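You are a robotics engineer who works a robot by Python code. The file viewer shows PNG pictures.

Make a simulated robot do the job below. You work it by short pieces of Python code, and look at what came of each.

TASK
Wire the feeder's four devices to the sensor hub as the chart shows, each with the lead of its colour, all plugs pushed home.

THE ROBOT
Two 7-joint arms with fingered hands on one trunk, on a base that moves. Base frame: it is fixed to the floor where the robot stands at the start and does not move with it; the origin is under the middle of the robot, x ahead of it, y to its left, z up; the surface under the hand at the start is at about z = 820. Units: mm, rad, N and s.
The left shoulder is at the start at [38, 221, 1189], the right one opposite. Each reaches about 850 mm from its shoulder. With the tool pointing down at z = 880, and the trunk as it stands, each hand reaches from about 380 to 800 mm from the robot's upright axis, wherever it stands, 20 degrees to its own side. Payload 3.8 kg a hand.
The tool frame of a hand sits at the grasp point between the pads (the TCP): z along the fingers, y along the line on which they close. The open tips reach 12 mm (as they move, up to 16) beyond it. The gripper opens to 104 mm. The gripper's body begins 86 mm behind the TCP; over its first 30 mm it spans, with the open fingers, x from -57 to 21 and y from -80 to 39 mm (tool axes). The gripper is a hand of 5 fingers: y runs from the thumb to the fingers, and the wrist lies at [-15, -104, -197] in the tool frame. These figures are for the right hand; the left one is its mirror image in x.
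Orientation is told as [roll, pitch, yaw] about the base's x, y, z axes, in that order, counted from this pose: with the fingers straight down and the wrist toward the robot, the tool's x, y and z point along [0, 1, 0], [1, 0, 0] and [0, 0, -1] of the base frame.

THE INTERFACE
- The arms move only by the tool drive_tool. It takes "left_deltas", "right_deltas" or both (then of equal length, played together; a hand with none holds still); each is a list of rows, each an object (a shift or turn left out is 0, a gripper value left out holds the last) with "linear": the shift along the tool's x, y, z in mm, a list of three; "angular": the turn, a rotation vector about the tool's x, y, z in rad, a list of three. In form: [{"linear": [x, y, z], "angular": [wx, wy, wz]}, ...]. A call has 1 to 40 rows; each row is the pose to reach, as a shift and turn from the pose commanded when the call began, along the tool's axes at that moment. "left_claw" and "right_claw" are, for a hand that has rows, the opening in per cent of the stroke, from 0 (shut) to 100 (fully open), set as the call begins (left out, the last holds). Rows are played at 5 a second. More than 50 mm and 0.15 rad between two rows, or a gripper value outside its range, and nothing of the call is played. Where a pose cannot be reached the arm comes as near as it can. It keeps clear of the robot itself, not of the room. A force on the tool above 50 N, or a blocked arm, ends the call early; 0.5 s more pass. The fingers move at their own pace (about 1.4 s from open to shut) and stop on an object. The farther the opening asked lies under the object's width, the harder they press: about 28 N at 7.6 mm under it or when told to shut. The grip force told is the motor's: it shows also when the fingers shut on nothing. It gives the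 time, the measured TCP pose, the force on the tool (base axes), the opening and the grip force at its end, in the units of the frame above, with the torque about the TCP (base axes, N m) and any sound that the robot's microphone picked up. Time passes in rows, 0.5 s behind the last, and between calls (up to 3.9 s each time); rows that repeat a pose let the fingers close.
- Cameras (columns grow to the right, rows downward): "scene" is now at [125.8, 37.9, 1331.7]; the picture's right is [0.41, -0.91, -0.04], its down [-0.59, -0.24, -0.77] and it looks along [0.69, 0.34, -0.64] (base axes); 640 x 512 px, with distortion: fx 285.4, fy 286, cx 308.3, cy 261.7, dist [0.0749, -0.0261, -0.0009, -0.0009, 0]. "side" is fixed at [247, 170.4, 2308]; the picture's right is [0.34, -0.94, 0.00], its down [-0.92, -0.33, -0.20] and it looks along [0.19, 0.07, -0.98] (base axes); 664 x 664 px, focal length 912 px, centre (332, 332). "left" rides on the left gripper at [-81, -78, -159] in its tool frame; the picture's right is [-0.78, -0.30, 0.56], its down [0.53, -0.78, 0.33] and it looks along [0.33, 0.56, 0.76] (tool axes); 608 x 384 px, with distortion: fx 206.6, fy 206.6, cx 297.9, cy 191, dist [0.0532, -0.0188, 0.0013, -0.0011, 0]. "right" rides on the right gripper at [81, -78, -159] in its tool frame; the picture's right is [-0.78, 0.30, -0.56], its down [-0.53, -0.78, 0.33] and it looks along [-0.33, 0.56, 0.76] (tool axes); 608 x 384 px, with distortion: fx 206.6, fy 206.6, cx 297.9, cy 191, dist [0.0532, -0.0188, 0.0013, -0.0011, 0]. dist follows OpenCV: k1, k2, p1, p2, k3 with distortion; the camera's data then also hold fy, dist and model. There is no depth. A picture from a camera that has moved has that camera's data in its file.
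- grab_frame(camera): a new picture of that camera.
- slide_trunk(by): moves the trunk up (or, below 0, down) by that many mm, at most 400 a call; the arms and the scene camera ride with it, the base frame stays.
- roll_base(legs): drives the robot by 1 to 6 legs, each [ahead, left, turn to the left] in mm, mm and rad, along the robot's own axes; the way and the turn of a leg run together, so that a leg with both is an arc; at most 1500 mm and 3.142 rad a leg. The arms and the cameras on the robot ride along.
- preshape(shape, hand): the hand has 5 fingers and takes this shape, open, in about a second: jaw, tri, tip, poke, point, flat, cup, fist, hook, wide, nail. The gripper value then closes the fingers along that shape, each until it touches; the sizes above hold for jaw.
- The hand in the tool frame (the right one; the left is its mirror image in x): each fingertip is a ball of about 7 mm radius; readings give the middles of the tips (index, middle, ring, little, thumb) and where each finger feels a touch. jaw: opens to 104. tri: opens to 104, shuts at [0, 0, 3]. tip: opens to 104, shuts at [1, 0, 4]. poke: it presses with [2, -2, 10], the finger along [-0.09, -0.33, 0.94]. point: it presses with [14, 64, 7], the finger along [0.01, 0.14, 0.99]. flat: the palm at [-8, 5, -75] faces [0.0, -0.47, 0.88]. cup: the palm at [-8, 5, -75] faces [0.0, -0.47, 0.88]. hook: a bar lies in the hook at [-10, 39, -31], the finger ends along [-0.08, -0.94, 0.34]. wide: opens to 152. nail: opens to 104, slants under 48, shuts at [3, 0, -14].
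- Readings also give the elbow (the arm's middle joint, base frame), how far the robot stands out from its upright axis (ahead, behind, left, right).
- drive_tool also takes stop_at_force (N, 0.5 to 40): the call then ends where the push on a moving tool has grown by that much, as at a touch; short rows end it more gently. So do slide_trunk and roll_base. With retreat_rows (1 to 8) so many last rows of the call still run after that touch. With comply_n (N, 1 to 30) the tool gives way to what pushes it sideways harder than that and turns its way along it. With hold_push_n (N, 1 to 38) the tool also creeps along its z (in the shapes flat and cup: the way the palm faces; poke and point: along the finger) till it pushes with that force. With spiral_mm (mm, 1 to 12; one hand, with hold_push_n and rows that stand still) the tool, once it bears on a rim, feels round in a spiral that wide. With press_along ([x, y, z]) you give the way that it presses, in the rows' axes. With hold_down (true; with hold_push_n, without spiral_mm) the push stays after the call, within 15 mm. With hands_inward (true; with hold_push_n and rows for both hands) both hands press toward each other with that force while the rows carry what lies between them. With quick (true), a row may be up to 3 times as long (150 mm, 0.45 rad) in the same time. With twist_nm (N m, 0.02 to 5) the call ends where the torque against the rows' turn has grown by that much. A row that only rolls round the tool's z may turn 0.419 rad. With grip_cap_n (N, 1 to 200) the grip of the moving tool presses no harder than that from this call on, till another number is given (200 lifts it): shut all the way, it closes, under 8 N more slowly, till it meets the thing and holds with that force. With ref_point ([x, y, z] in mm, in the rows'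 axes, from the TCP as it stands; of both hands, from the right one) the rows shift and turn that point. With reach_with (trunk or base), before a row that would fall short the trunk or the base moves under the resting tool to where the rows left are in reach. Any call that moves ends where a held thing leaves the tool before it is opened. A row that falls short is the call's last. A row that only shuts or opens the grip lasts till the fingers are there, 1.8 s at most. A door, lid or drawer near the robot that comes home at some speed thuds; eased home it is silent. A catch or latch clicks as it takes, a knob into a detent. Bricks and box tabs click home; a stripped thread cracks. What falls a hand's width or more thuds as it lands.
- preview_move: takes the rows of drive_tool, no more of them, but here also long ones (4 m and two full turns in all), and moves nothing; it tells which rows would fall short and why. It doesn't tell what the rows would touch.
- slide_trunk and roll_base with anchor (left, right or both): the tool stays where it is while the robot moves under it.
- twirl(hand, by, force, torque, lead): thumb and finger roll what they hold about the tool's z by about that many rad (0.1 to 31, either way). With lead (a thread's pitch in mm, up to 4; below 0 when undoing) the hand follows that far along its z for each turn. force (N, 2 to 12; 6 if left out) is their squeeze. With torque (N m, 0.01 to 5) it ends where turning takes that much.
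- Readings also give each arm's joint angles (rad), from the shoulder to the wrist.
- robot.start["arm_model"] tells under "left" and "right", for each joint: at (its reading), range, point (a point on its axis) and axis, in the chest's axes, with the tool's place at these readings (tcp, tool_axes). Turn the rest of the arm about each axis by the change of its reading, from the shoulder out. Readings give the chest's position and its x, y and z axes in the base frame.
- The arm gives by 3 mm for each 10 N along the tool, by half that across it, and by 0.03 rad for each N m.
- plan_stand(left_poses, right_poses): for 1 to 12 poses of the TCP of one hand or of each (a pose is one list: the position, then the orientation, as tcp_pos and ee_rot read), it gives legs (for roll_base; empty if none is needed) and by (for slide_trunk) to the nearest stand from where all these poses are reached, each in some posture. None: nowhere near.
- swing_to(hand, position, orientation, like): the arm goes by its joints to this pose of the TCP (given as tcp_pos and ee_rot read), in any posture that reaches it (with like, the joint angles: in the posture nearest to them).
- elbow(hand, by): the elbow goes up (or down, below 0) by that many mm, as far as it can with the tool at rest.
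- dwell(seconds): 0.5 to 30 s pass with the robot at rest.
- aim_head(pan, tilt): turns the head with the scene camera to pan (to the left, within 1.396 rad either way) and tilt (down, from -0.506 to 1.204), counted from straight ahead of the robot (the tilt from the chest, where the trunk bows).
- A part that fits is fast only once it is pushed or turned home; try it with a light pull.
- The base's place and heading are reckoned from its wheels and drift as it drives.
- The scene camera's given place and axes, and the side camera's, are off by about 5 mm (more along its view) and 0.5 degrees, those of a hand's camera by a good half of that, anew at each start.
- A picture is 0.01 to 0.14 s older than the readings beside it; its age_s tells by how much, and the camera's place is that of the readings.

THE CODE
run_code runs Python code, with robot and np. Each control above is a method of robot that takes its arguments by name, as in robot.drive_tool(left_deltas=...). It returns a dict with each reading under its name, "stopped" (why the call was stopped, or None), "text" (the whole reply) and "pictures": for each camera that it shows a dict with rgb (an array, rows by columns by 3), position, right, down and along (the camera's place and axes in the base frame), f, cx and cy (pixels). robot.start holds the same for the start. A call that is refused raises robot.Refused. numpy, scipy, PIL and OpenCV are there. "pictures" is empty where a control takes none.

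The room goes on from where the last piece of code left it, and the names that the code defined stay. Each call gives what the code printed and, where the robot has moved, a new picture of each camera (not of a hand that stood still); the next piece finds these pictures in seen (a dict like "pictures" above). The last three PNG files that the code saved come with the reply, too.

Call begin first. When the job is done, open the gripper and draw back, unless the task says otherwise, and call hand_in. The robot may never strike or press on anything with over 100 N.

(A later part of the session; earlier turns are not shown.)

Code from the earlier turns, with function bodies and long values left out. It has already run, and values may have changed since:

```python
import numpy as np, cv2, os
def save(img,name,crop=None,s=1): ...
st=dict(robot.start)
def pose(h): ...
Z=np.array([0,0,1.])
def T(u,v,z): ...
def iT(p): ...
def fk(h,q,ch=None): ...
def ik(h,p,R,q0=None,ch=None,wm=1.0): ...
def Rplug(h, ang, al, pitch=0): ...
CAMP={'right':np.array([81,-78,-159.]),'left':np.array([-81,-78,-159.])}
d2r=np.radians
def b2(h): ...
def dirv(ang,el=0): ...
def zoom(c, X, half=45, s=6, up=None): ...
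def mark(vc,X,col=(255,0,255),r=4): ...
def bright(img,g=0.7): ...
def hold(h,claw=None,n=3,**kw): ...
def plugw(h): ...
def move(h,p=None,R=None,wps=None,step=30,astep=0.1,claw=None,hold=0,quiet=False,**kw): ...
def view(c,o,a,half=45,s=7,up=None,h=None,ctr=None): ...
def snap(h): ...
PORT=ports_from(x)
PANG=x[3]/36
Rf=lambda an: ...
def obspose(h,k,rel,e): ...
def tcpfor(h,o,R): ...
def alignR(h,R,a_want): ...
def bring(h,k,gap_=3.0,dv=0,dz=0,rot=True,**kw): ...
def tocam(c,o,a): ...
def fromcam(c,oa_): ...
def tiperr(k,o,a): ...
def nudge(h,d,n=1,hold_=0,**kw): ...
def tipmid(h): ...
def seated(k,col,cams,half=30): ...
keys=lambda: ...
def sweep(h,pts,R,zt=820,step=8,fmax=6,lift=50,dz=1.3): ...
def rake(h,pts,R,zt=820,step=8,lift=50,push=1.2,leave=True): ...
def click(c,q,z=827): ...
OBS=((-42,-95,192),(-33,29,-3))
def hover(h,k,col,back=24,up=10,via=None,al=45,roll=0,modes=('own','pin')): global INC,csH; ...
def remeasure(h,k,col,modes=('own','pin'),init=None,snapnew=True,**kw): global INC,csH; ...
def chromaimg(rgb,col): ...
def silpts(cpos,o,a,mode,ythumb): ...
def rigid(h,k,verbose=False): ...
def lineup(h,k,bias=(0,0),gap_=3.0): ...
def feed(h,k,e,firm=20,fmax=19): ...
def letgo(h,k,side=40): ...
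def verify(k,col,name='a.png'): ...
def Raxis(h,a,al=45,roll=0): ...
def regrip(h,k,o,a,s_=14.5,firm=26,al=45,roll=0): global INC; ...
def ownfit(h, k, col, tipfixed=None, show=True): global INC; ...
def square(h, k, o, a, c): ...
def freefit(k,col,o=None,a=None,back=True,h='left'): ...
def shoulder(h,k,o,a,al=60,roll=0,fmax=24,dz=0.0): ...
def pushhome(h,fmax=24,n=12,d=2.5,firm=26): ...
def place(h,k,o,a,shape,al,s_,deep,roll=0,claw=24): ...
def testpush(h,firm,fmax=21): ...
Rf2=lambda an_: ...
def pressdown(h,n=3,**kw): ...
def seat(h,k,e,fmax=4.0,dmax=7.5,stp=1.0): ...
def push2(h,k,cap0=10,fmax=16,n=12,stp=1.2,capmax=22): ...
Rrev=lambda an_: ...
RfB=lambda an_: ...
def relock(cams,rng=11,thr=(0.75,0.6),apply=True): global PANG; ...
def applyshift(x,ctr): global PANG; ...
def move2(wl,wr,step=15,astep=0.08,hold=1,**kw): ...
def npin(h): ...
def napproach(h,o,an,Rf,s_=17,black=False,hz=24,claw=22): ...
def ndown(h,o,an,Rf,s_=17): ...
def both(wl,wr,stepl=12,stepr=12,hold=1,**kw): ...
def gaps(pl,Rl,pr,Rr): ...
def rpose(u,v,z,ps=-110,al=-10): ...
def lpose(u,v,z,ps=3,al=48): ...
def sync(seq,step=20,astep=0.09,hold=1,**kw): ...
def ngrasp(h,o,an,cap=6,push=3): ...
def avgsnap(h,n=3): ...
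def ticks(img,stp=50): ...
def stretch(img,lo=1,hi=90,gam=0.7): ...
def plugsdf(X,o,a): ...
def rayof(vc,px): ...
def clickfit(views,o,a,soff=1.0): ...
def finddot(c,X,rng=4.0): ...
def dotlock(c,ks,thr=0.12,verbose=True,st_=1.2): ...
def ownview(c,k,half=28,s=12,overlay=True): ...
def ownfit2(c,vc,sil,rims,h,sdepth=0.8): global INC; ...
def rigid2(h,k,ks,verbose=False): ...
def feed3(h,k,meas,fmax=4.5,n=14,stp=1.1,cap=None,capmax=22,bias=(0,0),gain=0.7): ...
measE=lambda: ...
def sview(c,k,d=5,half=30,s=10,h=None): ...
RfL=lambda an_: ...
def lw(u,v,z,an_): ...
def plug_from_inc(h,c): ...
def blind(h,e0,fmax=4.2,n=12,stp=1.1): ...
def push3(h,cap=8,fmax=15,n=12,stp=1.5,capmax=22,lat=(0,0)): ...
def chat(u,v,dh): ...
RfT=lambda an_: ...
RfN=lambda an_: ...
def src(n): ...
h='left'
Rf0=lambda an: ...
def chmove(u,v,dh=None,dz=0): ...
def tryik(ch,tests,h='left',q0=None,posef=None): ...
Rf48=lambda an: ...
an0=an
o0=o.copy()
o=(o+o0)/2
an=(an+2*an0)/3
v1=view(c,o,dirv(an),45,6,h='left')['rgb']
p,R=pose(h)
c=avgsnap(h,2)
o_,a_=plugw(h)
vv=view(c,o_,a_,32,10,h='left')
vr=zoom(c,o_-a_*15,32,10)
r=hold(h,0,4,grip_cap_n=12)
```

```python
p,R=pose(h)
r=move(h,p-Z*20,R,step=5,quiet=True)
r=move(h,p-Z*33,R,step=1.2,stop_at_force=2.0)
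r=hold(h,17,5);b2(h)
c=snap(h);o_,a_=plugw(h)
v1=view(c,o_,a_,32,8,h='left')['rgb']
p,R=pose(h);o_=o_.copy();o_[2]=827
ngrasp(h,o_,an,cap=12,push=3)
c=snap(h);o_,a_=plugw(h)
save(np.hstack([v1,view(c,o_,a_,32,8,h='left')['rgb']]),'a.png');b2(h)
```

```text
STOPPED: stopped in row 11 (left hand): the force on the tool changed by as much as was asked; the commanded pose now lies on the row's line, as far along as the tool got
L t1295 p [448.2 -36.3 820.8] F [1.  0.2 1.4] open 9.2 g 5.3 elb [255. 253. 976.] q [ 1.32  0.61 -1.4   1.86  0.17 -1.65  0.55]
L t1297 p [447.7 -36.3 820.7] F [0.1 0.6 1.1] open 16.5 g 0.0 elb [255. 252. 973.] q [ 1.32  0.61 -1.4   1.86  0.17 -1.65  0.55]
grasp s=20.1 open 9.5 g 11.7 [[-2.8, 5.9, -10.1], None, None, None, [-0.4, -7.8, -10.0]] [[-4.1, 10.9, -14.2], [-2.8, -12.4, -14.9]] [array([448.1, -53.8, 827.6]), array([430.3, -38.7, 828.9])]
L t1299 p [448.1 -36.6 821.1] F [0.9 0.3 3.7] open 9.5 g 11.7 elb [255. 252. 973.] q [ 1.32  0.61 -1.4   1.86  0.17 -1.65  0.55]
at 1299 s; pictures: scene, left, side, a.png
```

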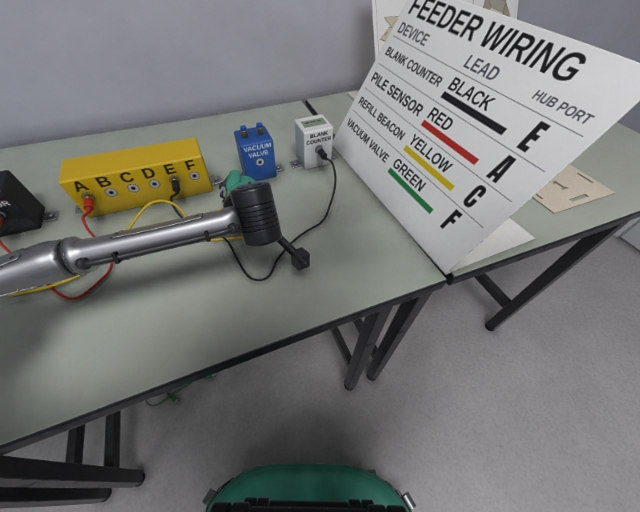

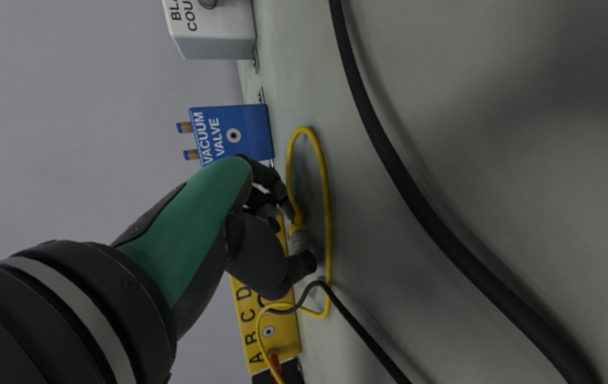

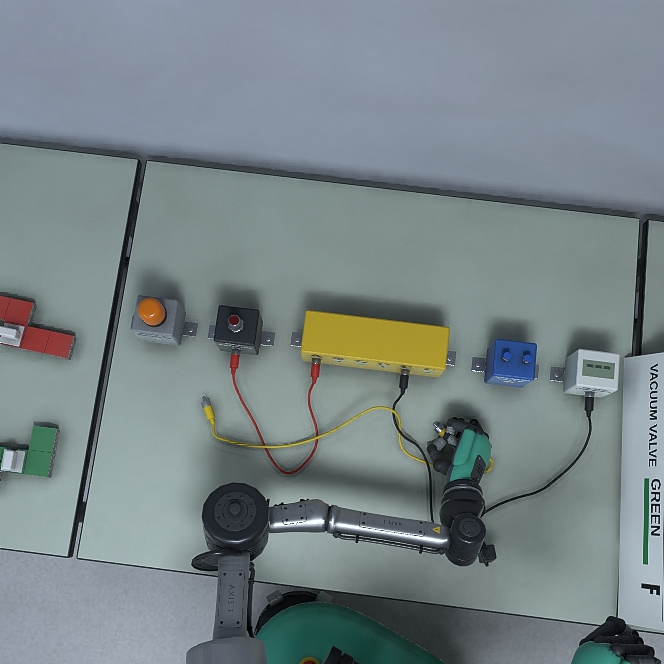

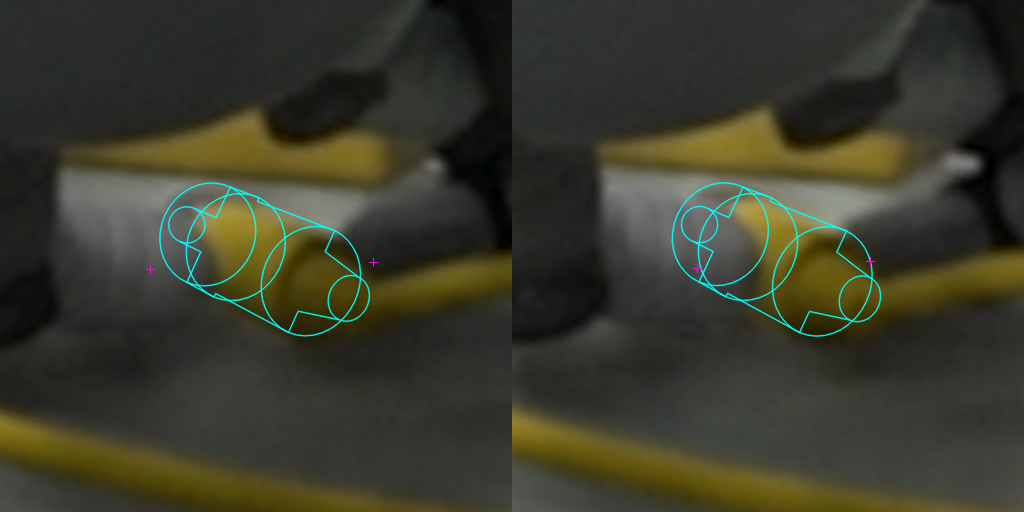

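```python
p,R=pose(h)
r=move(h,p+Z*25,R,step=3,hold=1)
print(st['left_touch'],st['left_fingertips'][0],st['left_fingertips'][4])
r=move(h,wps=[lpose(420,-50,915,48,48),lpose(410,10,945,20,48)],step=10,astep=0.05,hold=2)
print(st['left_touch'],st['left_fingertips'][0],st['left_fingertips'][4])
c=avgsnap(h,2);o_,a_=plugw(h)
save(np.hstack([view(c,o_,a_,32,10,h='left')['rgb'],bright(zoom(c,o_-a_*15,32,10)['rgb'],0.7)]),'a.png')
```

```text
L t1302 p [446.4 -36.7 843.9] F [-0.1  0.3  0.4] open 9.0 g 4.8 elb [253. 253. 982.] q [ 1.34  0.62 -1.37  1.89  0.2  -1.69  0.51]
[[-2.2, 5.9, -12.2], None, None, None, [-2.3, -8.2, -12.1]] [-3.0, 10.8, -13.7] [-3.1, -13.6, -15.3]
L t1306 p [423.1  14.8 938.1] F [ 0.6  1.  -0.3] open 8.8 g 5.2 elb [ 206.  388. 1041.] q [ 1.38  1.15 -1.17  2.33  0.57 -1.23  0.1 ]
[[-2.6, 5.9, -13.0], None, None, None, [-3.5, -8.2, -12.9]] [-2.9, 11.5, -13.4] [-3.1, -13.6, -15.3]
at 1306 s; pictures: scene, left, side, a.png
```

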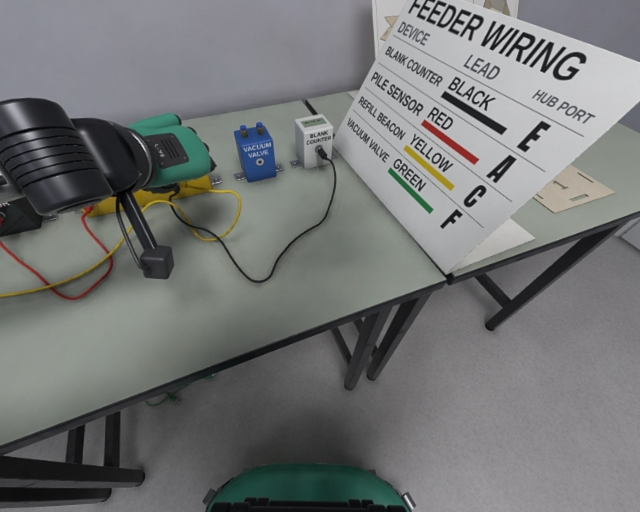

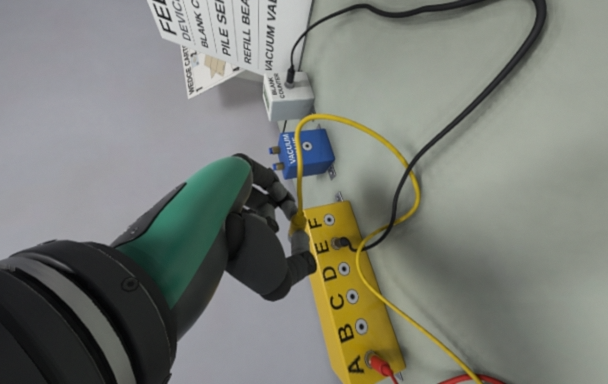

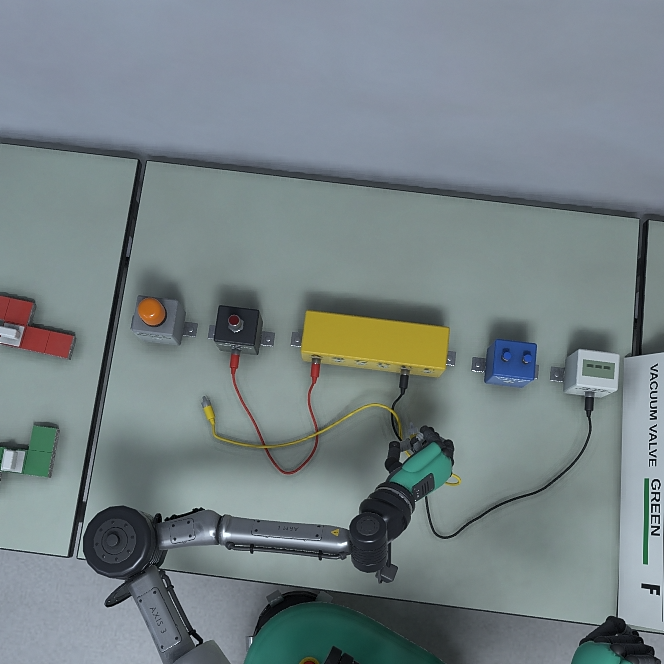

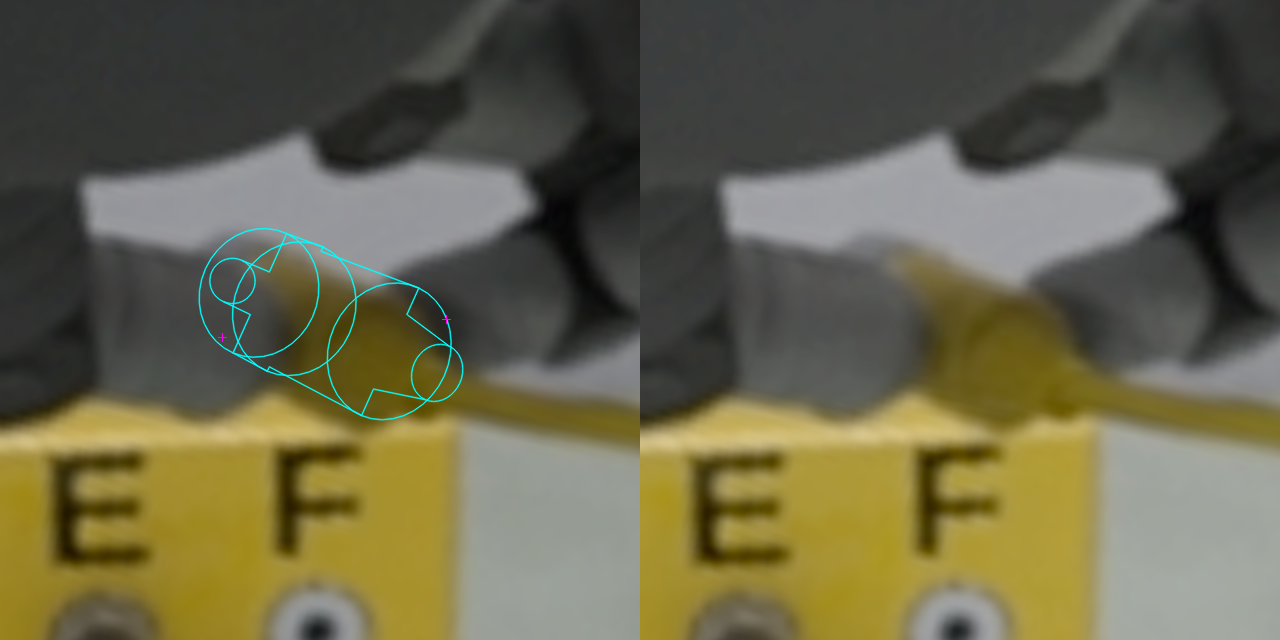

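```python
r=move(h,wps=[lpose(410,10,1030,15,48),lpose(410,50,1070,8,48)],step=10,astep=0.05,hold=3)
print(st['left_touch'])
```

```text
L t1309 p [ 421.7   51.7 1063. ] F [-0.3 -0.  -0.2] open 8.8 g 5.4 elb [ 174.  423. 1082.] q [ 1.58  1.32 -0.94  2.28  1.19 -1.14 -0.36]
[[-3.0, 5.8, -13.2], None, None, None, [-3.4, -7.6, -13.1]]
at 1309 s; pictures: scene, left, side
```

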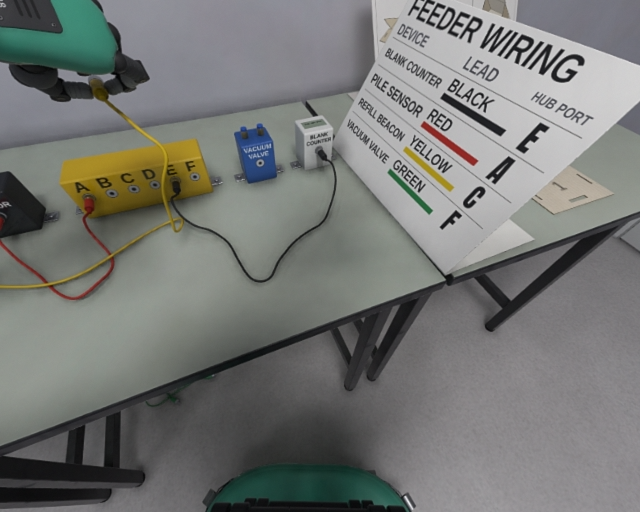

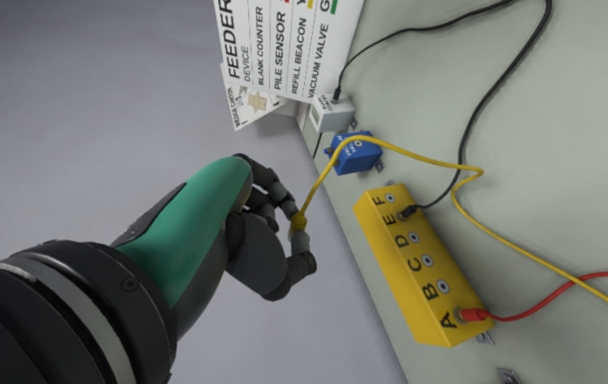

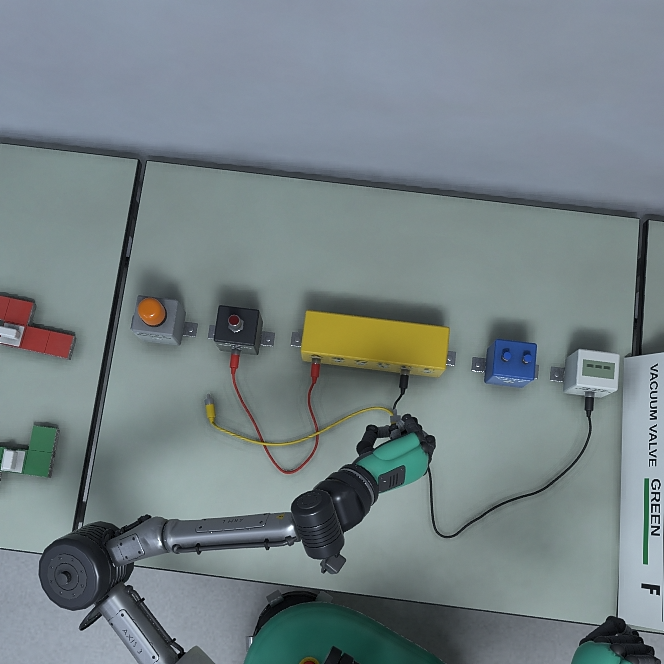

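```python
r=move(h,wps=[lpose(375,50,1010,5,48),lpose(360,70,930,3,48),lpose(400,105,890,2,48),lpose(440,109,872,2,48)],step=10,astep=0.05,hold=3)
print(st['left_touch'])
c=avgsnap(h,3)
o_,a_=plugw(h);INC=tocam(c,o_,a_)
c=dotlock(c,['B','C','D','F'])
vc,raw=ownview(c,'C',28,12)
save(np.hstack([vc['rgb'],ticks(raw)]),'a.png')
```

```text
! left hand out of reach, approached as far as the arm can: row 15 (row 15: joint 4 at its end (1 is at the shoulder); short by 10.0 mm and 0.0 rad)
L t1313 p [378.6  65.6 940.2] F [-0.2  0.5 -0.2] open 8.8 g 5.0 elb [ 107.  466. 1091.] q [ 1.29  1.61 -1.1   2.51  0.88 -0.73 -0.22]
[[-2.1, 6.8, -13.5], None, None, None, [-3.7, -8.1, -12.9]]
left dots {'B': 1.09, 'C': 1.1, 'D': 1.05, 'F': 0.81} [ 0.1 -0.8 -1.2] res 0.16
tip [-135.29  -38.43   81.18] [1.54 0.17]
at 1313 s; pictures: scene, left, side, a.png
```

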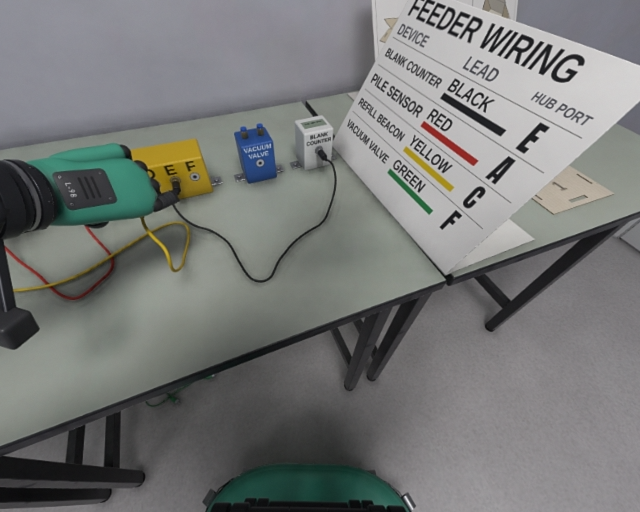

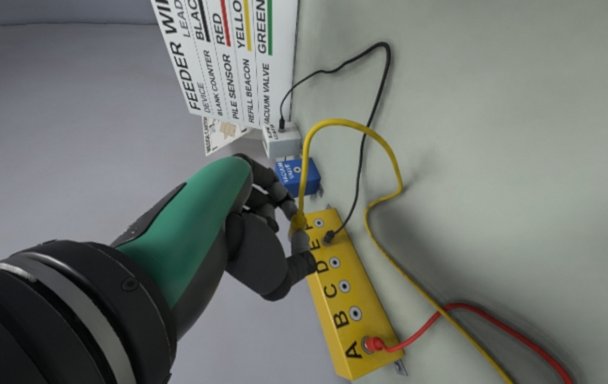

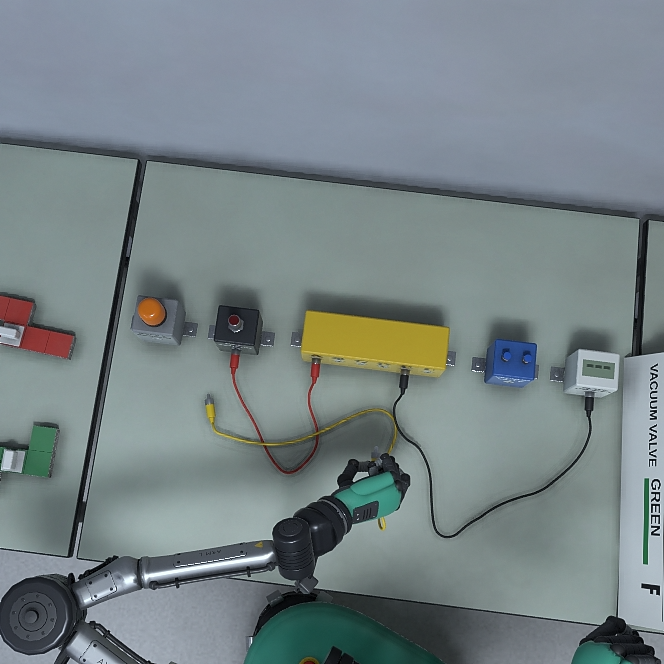

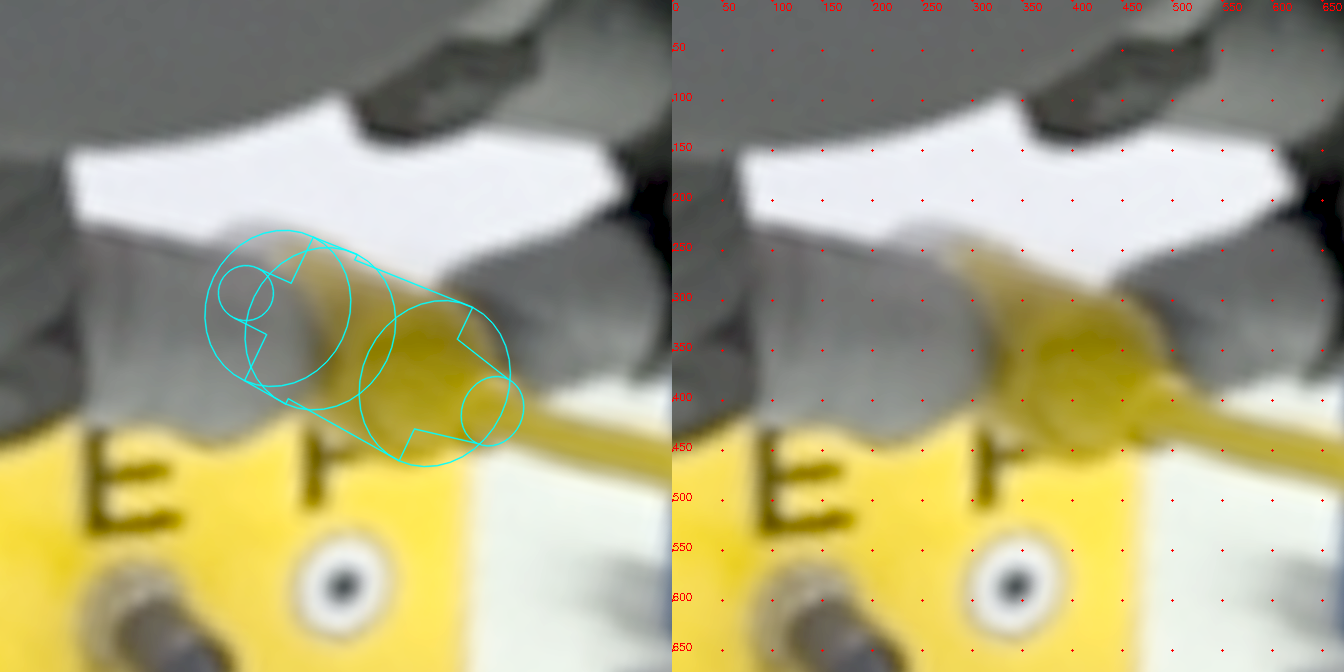

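```python
r=move(h,wps=[lpose(440,100,985,2,48)],step=10,astep=0.05,hold=3)
c=avgsnap(h,4)
vc,raw=ownview(c,'C',26,13)
raw2=zoom(c,fromcam(c,INC)[0]-fromcam(c,INC)[1]*12,26,13)['rgb']
save(np.hstack([vc['rgb'],ticks(stretch(raw2,2,80,0.8))]),'a.png');print(st['left_touch'],st['left_fingertips'])
```

```text
L t1315 p [451.9 101.1 976.9] F [ 0.1  0.7 -1.4] open 8.8 g 5.5 elb [ 114.  462. 1090.] q [ 1.33  1.58 -1.01  2.23  1.3  -0.69 -0.66]
tip [-58.93  -4.35 117.86] [ 0.58 -0.03]
[[-3.2, 5.7, -13.5], None, None, None, [-3.2, -8.9, -12.8]] [[-2.9, 11.5, -13.4], [8.0, -1.4, -58.3], [25.2, -5.0, -64.7], [37.9, -4.7, -70.0], [-3.2, -13.4, -15.4]]
at 1315 s; pictures: scene, left, side, a.png
```

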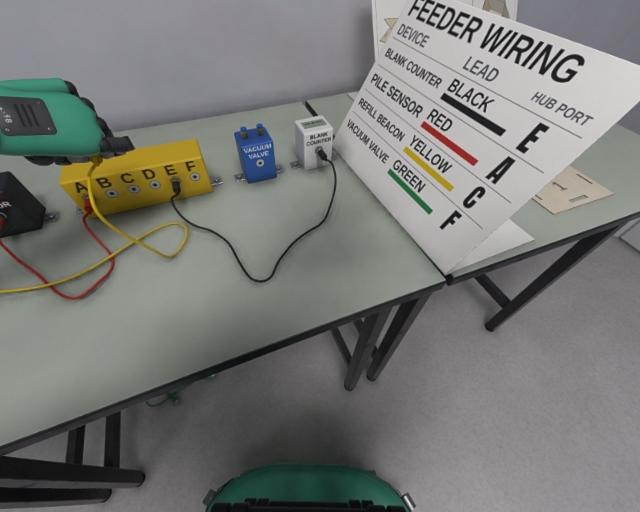

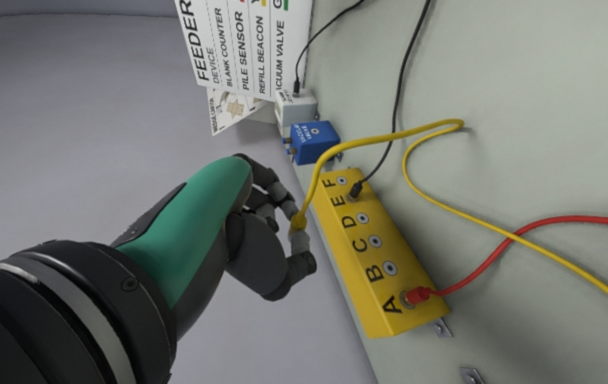

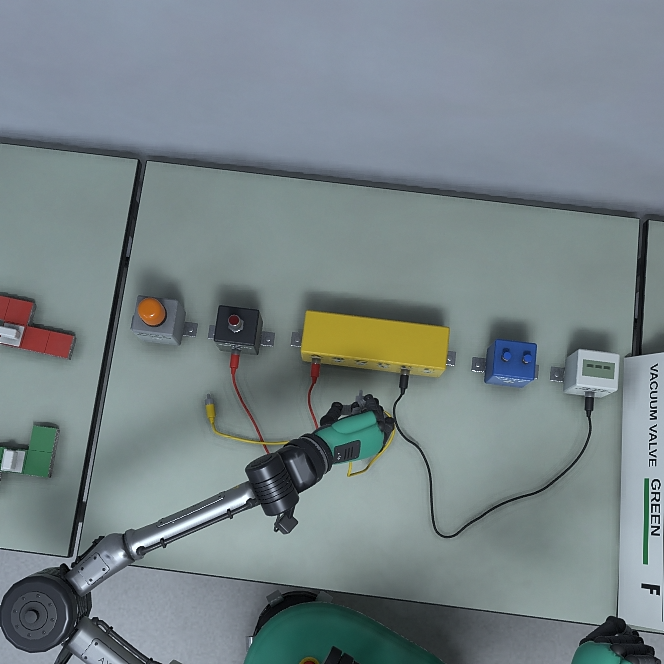

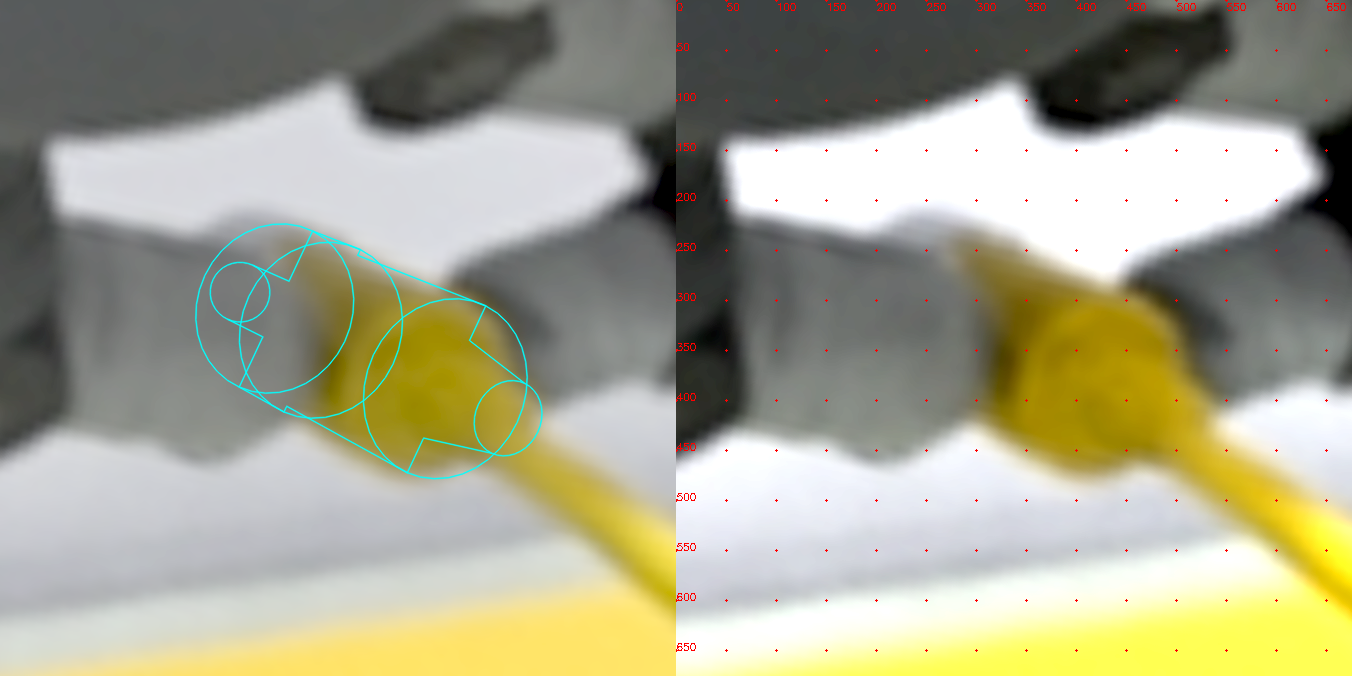

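```python
o2,a2=ownfit2(c,vc,[(330,243),(380,266),(425,285),(310,428),(350,457),(255,211),(220,222)],[((410,475),-30,6.5),((338,385),-30,6.5),((450,296),-30,6.5),((497,345),-30,6.5)],h)
plug_from_inc(h,c)
vc,raw=ownview(c,'C',26,13);save(vc['rgb'],'a.png')
pl,Rl=lpose(505,109,865,1,48)
for rel,e in [OBS,((-40,-130,170),(-33,29,-3)),((-30,-150,150),(-20,35,-10)),((-30,-150,130),(-10,35,-20))]:
    pr,Rr=obspose('right','C',rel,e);print(rel,e,iT(pr).round());gaps(pl,Rl,pr,Rr)
    q,e1,e2,m=ik('right',pr,Rr,wm=0.1);print('   ',q.round(2),iT(fk('right',q)[2][3]).round())
    d=Rr.T@(PORT['C']-T(20,0,0)-(pr+Rr@CAMP['right']));print('   dir in tool',(d/np.linalg.norm(d)).round(2))
```

```text
x [0.91 1.81 0.45] [1.2 1.2] res [-0.2  0.1  0.1  0.   0.4  0.2 -0.1  0.1  0.   0.1  0.1]
inhand [11.8 -2.9  3. ] [ 0.69 -0.02  0.73] s 22.9 off [-0.9 -1.4  0.8]
tip [-57.98  -2.01 118.87] [1.79 1.17]
(-42, -95, 192) (-33, 29, -3) [434. -58. 884.]
  ik 0 0.58 2 0.0 gap 106 (15, 'hub') (54, 'valve')
    [ 1.83 -0.4  -1.57  0.38  1.46 -1.56  0.97] [ 122. -173. 1097.]
   dir in tool [0.47 0.3  0.83]
(-40, -130, 170) (-33, 29, -3) [436. -93. 862.]
  ik 0 0.58 0 0.1 gap 114 (15, 'hub') (42, 'valve')
    [ 1.77 -0.3  -1.52  0.48  1.37 -1.54  0.96] [ 125. -204. 1083.]
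   dir in tool [0.6  0.16 0.78]
(-30, -150, 150) (-20, 35, -10) [ 446. -136.  853.]
  ik 0 0.58 20 0.0 gap 118 (15, 'hub') (10, 'valve')
    [ 1.74 -0.4  -1.3   0.19  1.14 -1.57  0.47] [ 122. -176. 1082.]
   dir in tool [0.79 0.24 0.56]
(-30, -150, 130) (-10, 35, -20) [ 471. -169.  850.]
  ik 0 0.58 36 0.0 gap 104 (15, 'hub') (-10, 'valve')
    [ 1.73 -0.4  -1.35  0.19  1.03 -1.53  0.2 ] [ 122. -174. 1079.]
   dir in tool [0.91 0.31 0.29]
at 1315 s; pictures: a.png
```

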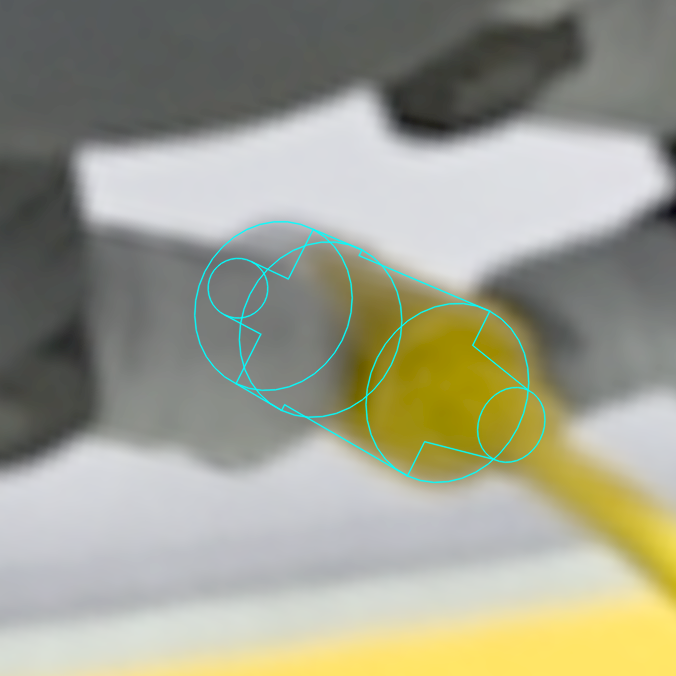

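```python
k='C'
p,R=pose(h);n_=dirv(PANG);R2=alignR(h,R,n_)
move(h,tcpfor(h,PORT[k]-n_*55+Z*10,R2),R2,step=10,astep=0.04,quiet=True)
bring(h,k,15);hold(h,None,2);b2(h)
c=dotlock(avgsnap(h,3),['B','C','D','F'])
vc,raw=ownview(c,k,28,12);save(np.hstack([vc['rgb'],ticks(raw)]),'a.png');print(st['left_touch'])
```

```text
L t1320 p [494.8 105.2 859.8] F [-0.4  0.4  0.3] open 8.5 g 5.1 elb [ 143.  448. 1060.] q [ 1.15  1.45 -1.14  2.01  1.19 -0.44 -0.78]
left dots {'B': 1.03, 'C': 0.36, 'D': 0.16, 'F': 0.17} [-3.3 -0.5 -0.2] res 1.81
tip [-18.81  -1.17   2.38] [-0.12 -0.02]
[[-3.8, 6.1, -12.2], None, None, None, [-1.7, -8.2, -12.4]]
at 1320 s; pictures: scene, left, side, a.png
```

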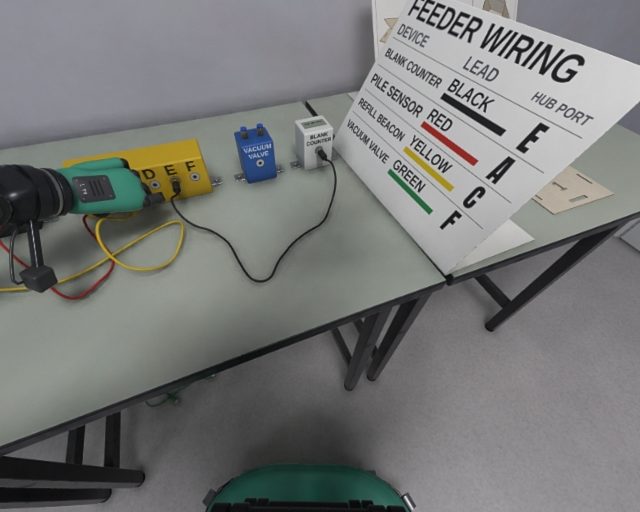

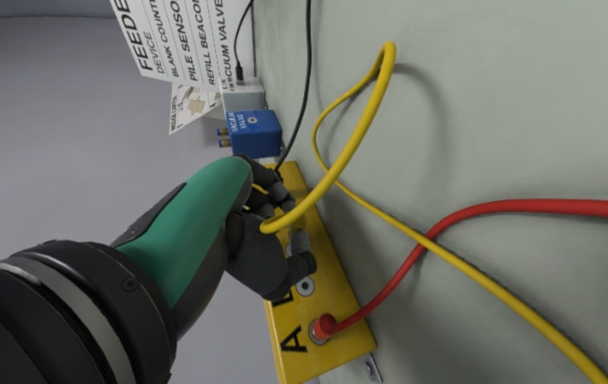

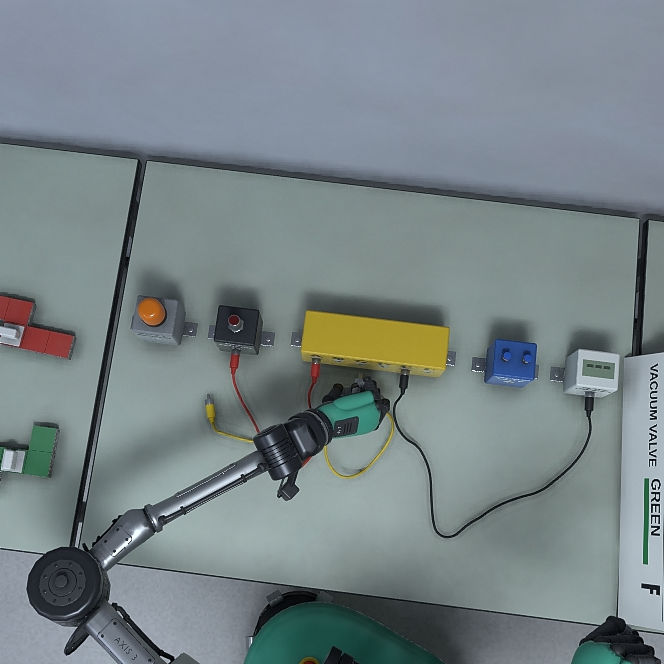

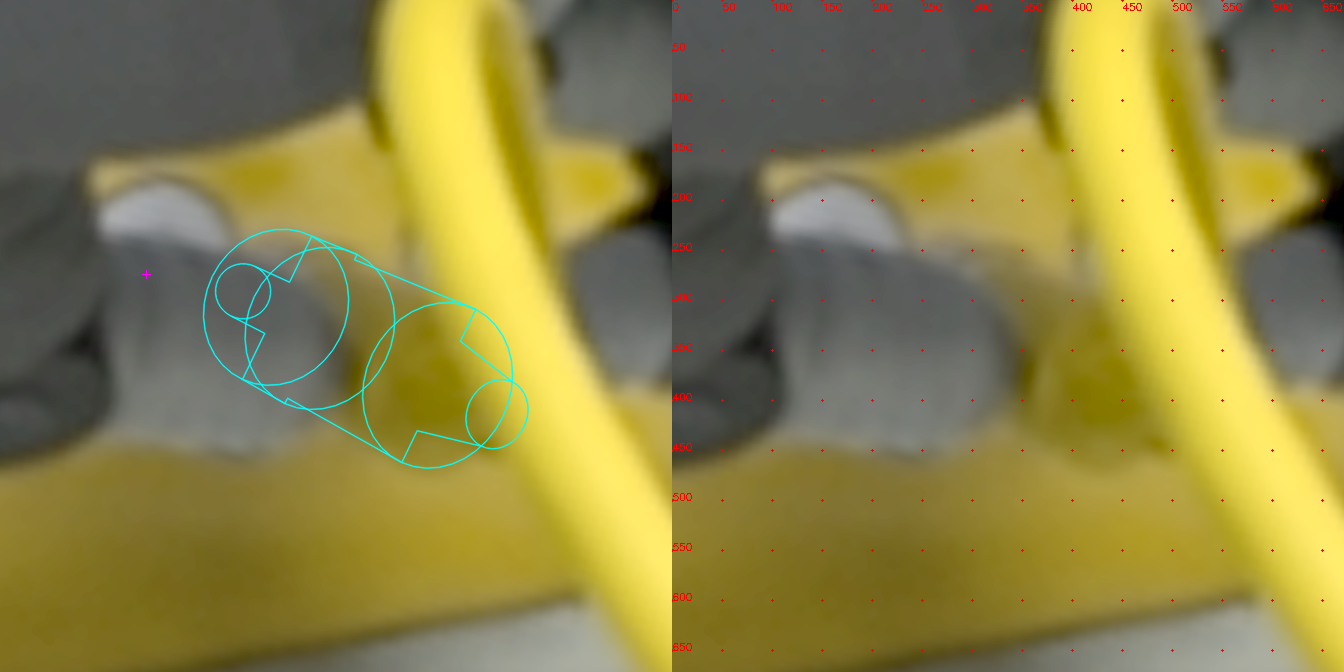

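```python
c=dotlock(avgsnap(h,3),['B','valve'],thr=0.4)
vc,raw=ownview(c,k,28,12)
vb=zoom(c,PORT['B'],28,12);vb['rgb']=stretch(vb['rgb'],0.5,99,0.7);mark(vb,PORT['B']);mark(vb,PORT['C'])
save(np.hstack([vc['rgb'],vb['rgb']]),'a.png')
```

```text
left dots {'B': 1.04, 'valve': 0.55} [ 0.6 -1.  -1. ] res 0.09
tip [-15.01  -1.49   0.65] [-0.2  -0.02]
at 1320 s; pictures: a.png
```

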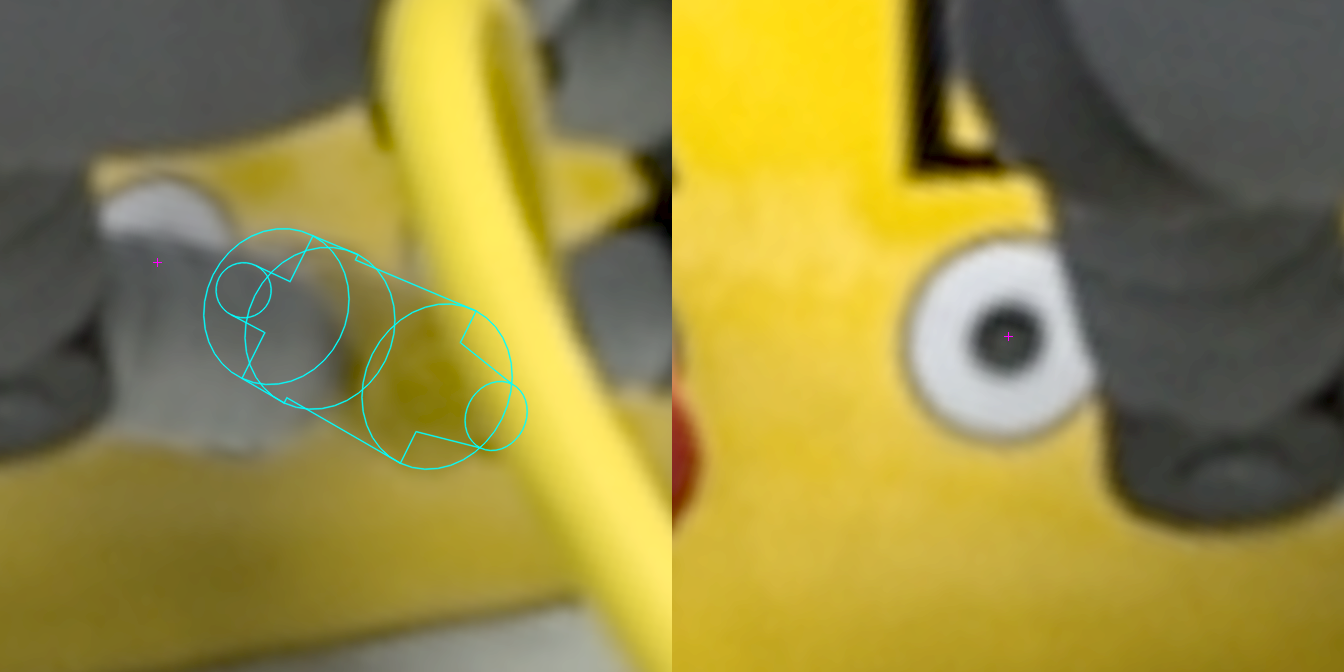

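```python
nudge(h,(11,1.5,-0.6),4,3)
c=dotlock(avgsnap(h,3),['B','valve'],thr=0.4)
vc,raw=ownview(c,k,28,12);save(np.hstack([vc['rgb'],raw]),'a.png')
```

```text
t1322 p [506.  104.  859.3] F [ 0.  -0.1  0.1] open 8.5 g 5.5 [[-2.9, 6.1, -12.3], None, None, None, [-1.7, -8.8, -11.8]]
left dots {'B': 1.05, 'valve': 0.56} [ 1.2 -0.7 -1. ] res 0.11
tip [-4.   -1.3  -0.06] [-0.22  0.02]
at 1322 s; pictures: scene, left, side, a.png
```

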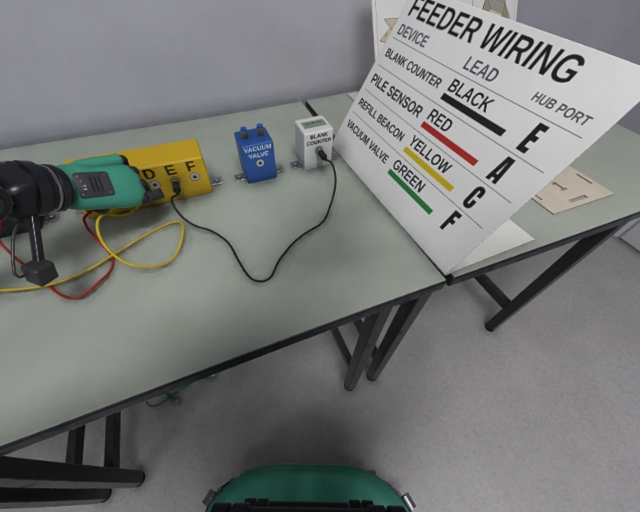

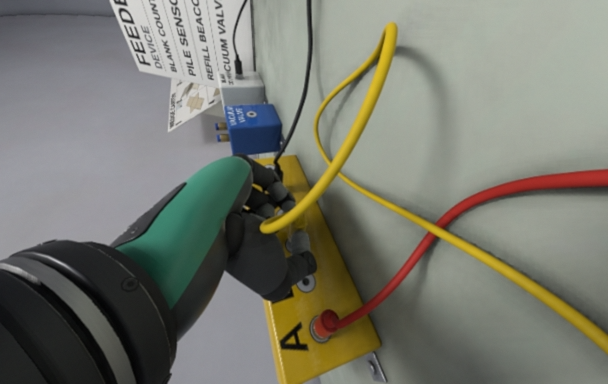

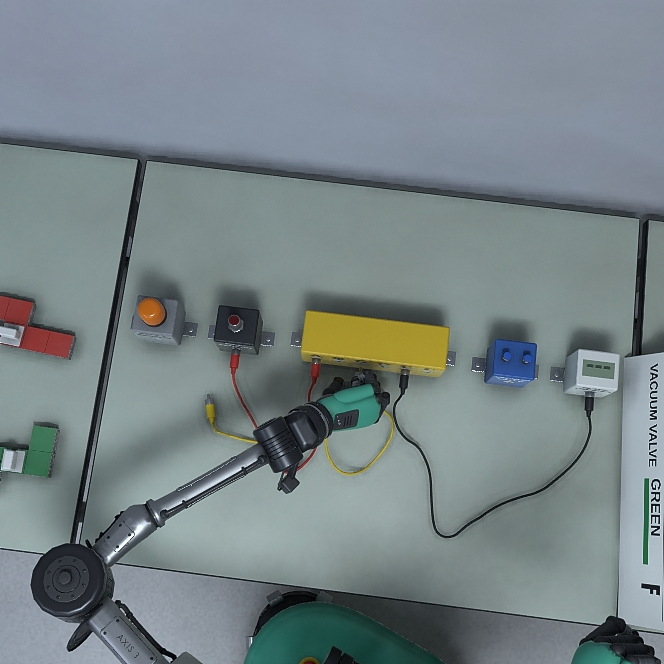

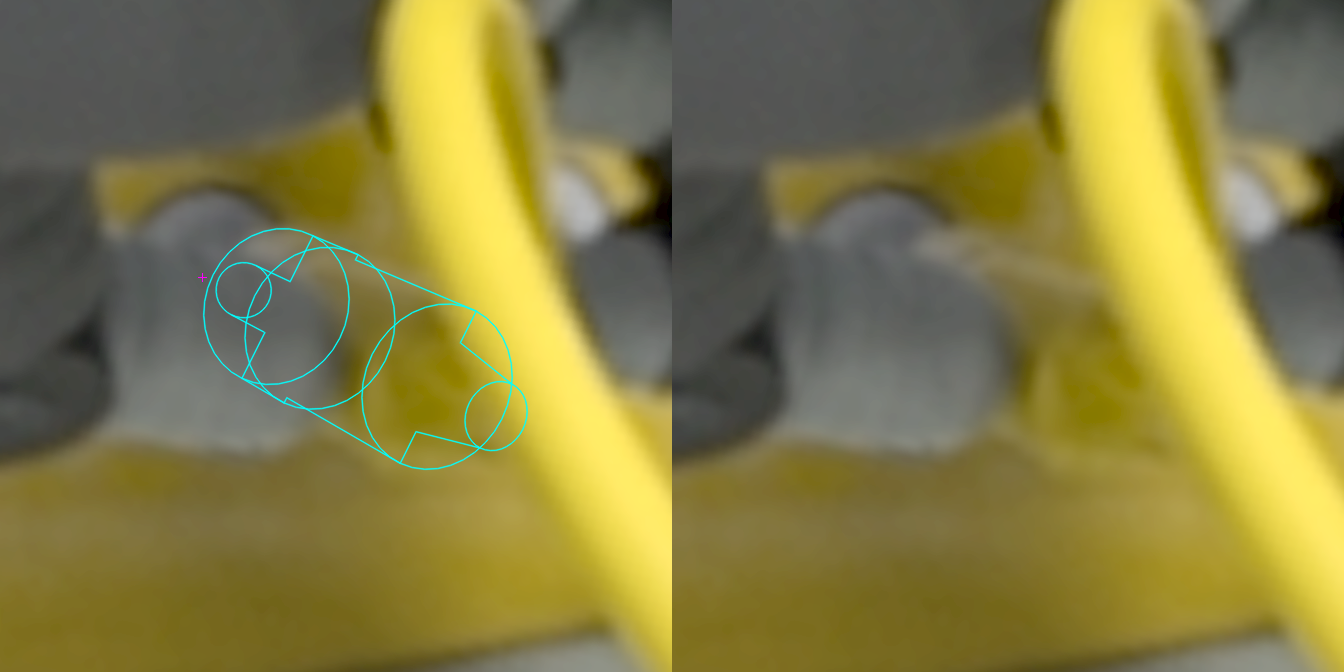

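```python
def meas(ks,thr=0.4,n=2):
    c=dotlock(avgsnap(h,n),ks,thr=thr,verbose=False);e,a=tiperr(k,*fromcam(c,INC));print('   tip',e.round(2),np.round(a,1));return c,e
nudge(h,(0.5,1.4,0),2,2)
c,e=meas(['B','valve'])
if abs(e[1])>0.6 or abs(e[2])>0.6:
    nudge(h,(0.3,-e[1],-e[2]),2,2);c,e=meas(['B','valve'])
d,F=blind(h,e[0],fmax=3.6,n=11)
c,e=meas(['B','valve'])
vc,raw=ownview(c,k,28,12);save(np.hstack([vc['rgb'],raw]),'a.png')
```

```text
t1322 p [505.6 109.2 859.1] F [-0.2  0.1 -0.2] open 8.5 g 5.5 [[-2.8, 5.2, -11.7], None, None, None, [-1.8, -8.5, -11.2]]
   tip [-3.46  0.21 -0.03] [-0.2  0. ]
  t1323 p [507.1 108.2 859.4] F [ 0.   0.2 -0.2] open 8.5 g 5.6 [[-3.0, 5.4, -12.5], None, None, None, [-3.0, -8.2, -11.9]]
  t1324 p [508.7 106.5 858. ] F [ 0.1 -0.2 -0.1] open 8.5 g 5.3 [[-3.3, 6.2, -12.2], None, None, None, [-1.9, -8.4, -12.3]]
  t1325 p [509.  106.6 857.7] F [-0.4  0.2 -0.3] open 8.5 g 5.3 [[-2.5, 6.3, -11.7], None, None, None, [-1.9, -7.3, -12.3]]
  t1325 p [510.6 108.8 858.5] F [0.1 0.  0.5] open 8.4 g 4.6 [[-2.2, 5.9, -11.7], None, None, None, [-3.7, -7.3, -13.2]]
  t1326 p [510.8 107.7 860. ] F [-1.  -0.3 -0.1] open 8.4 g 5.1 [[-0.9, 5.9, -9.7], None, None, None, [-3.2, -7.8, -13.3]]
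  t1327 p [511.8 108.5 858.1] F [-1.6 -0.3  0.2] open 8.2 g 5.1 [[0.1, 5.8, -9.3], None, None, None, [-1.1, -7.4, -11.8]]
   contact at about 2.3
  t1329 p [513.7 108.5 858.5] F [-2.  -0.8 -0.1] open 8.3 g 9.5 [[-0.7, 5.9, -8.8], None, None, None, [-1.7, -8.1, -11.5]]
  t1330 p [514.1 108.  858.5] F [-2.5 -0.1  0.1] open 8.2 g 12.3 [[0.2, 5.8, -9.0], None, None, None, [-0.7, -8.2, -10.2]]
  t1331 p [513.6 107.6 859.4] F [-4.2 -0.9 -0.4] open 8.2 g 12.2 [[-0.3, 6.8, -9.4], None, None, None, [-1.3, -7.9, -9.4]]
   tip [ 5.02 -0.69  0.25] [-0.3 -0.2]
tip [ 5.02 -0.69  0.25] [-0.25 -0.21]
at 1331 s; pictures: scene, left, side, a.png
```

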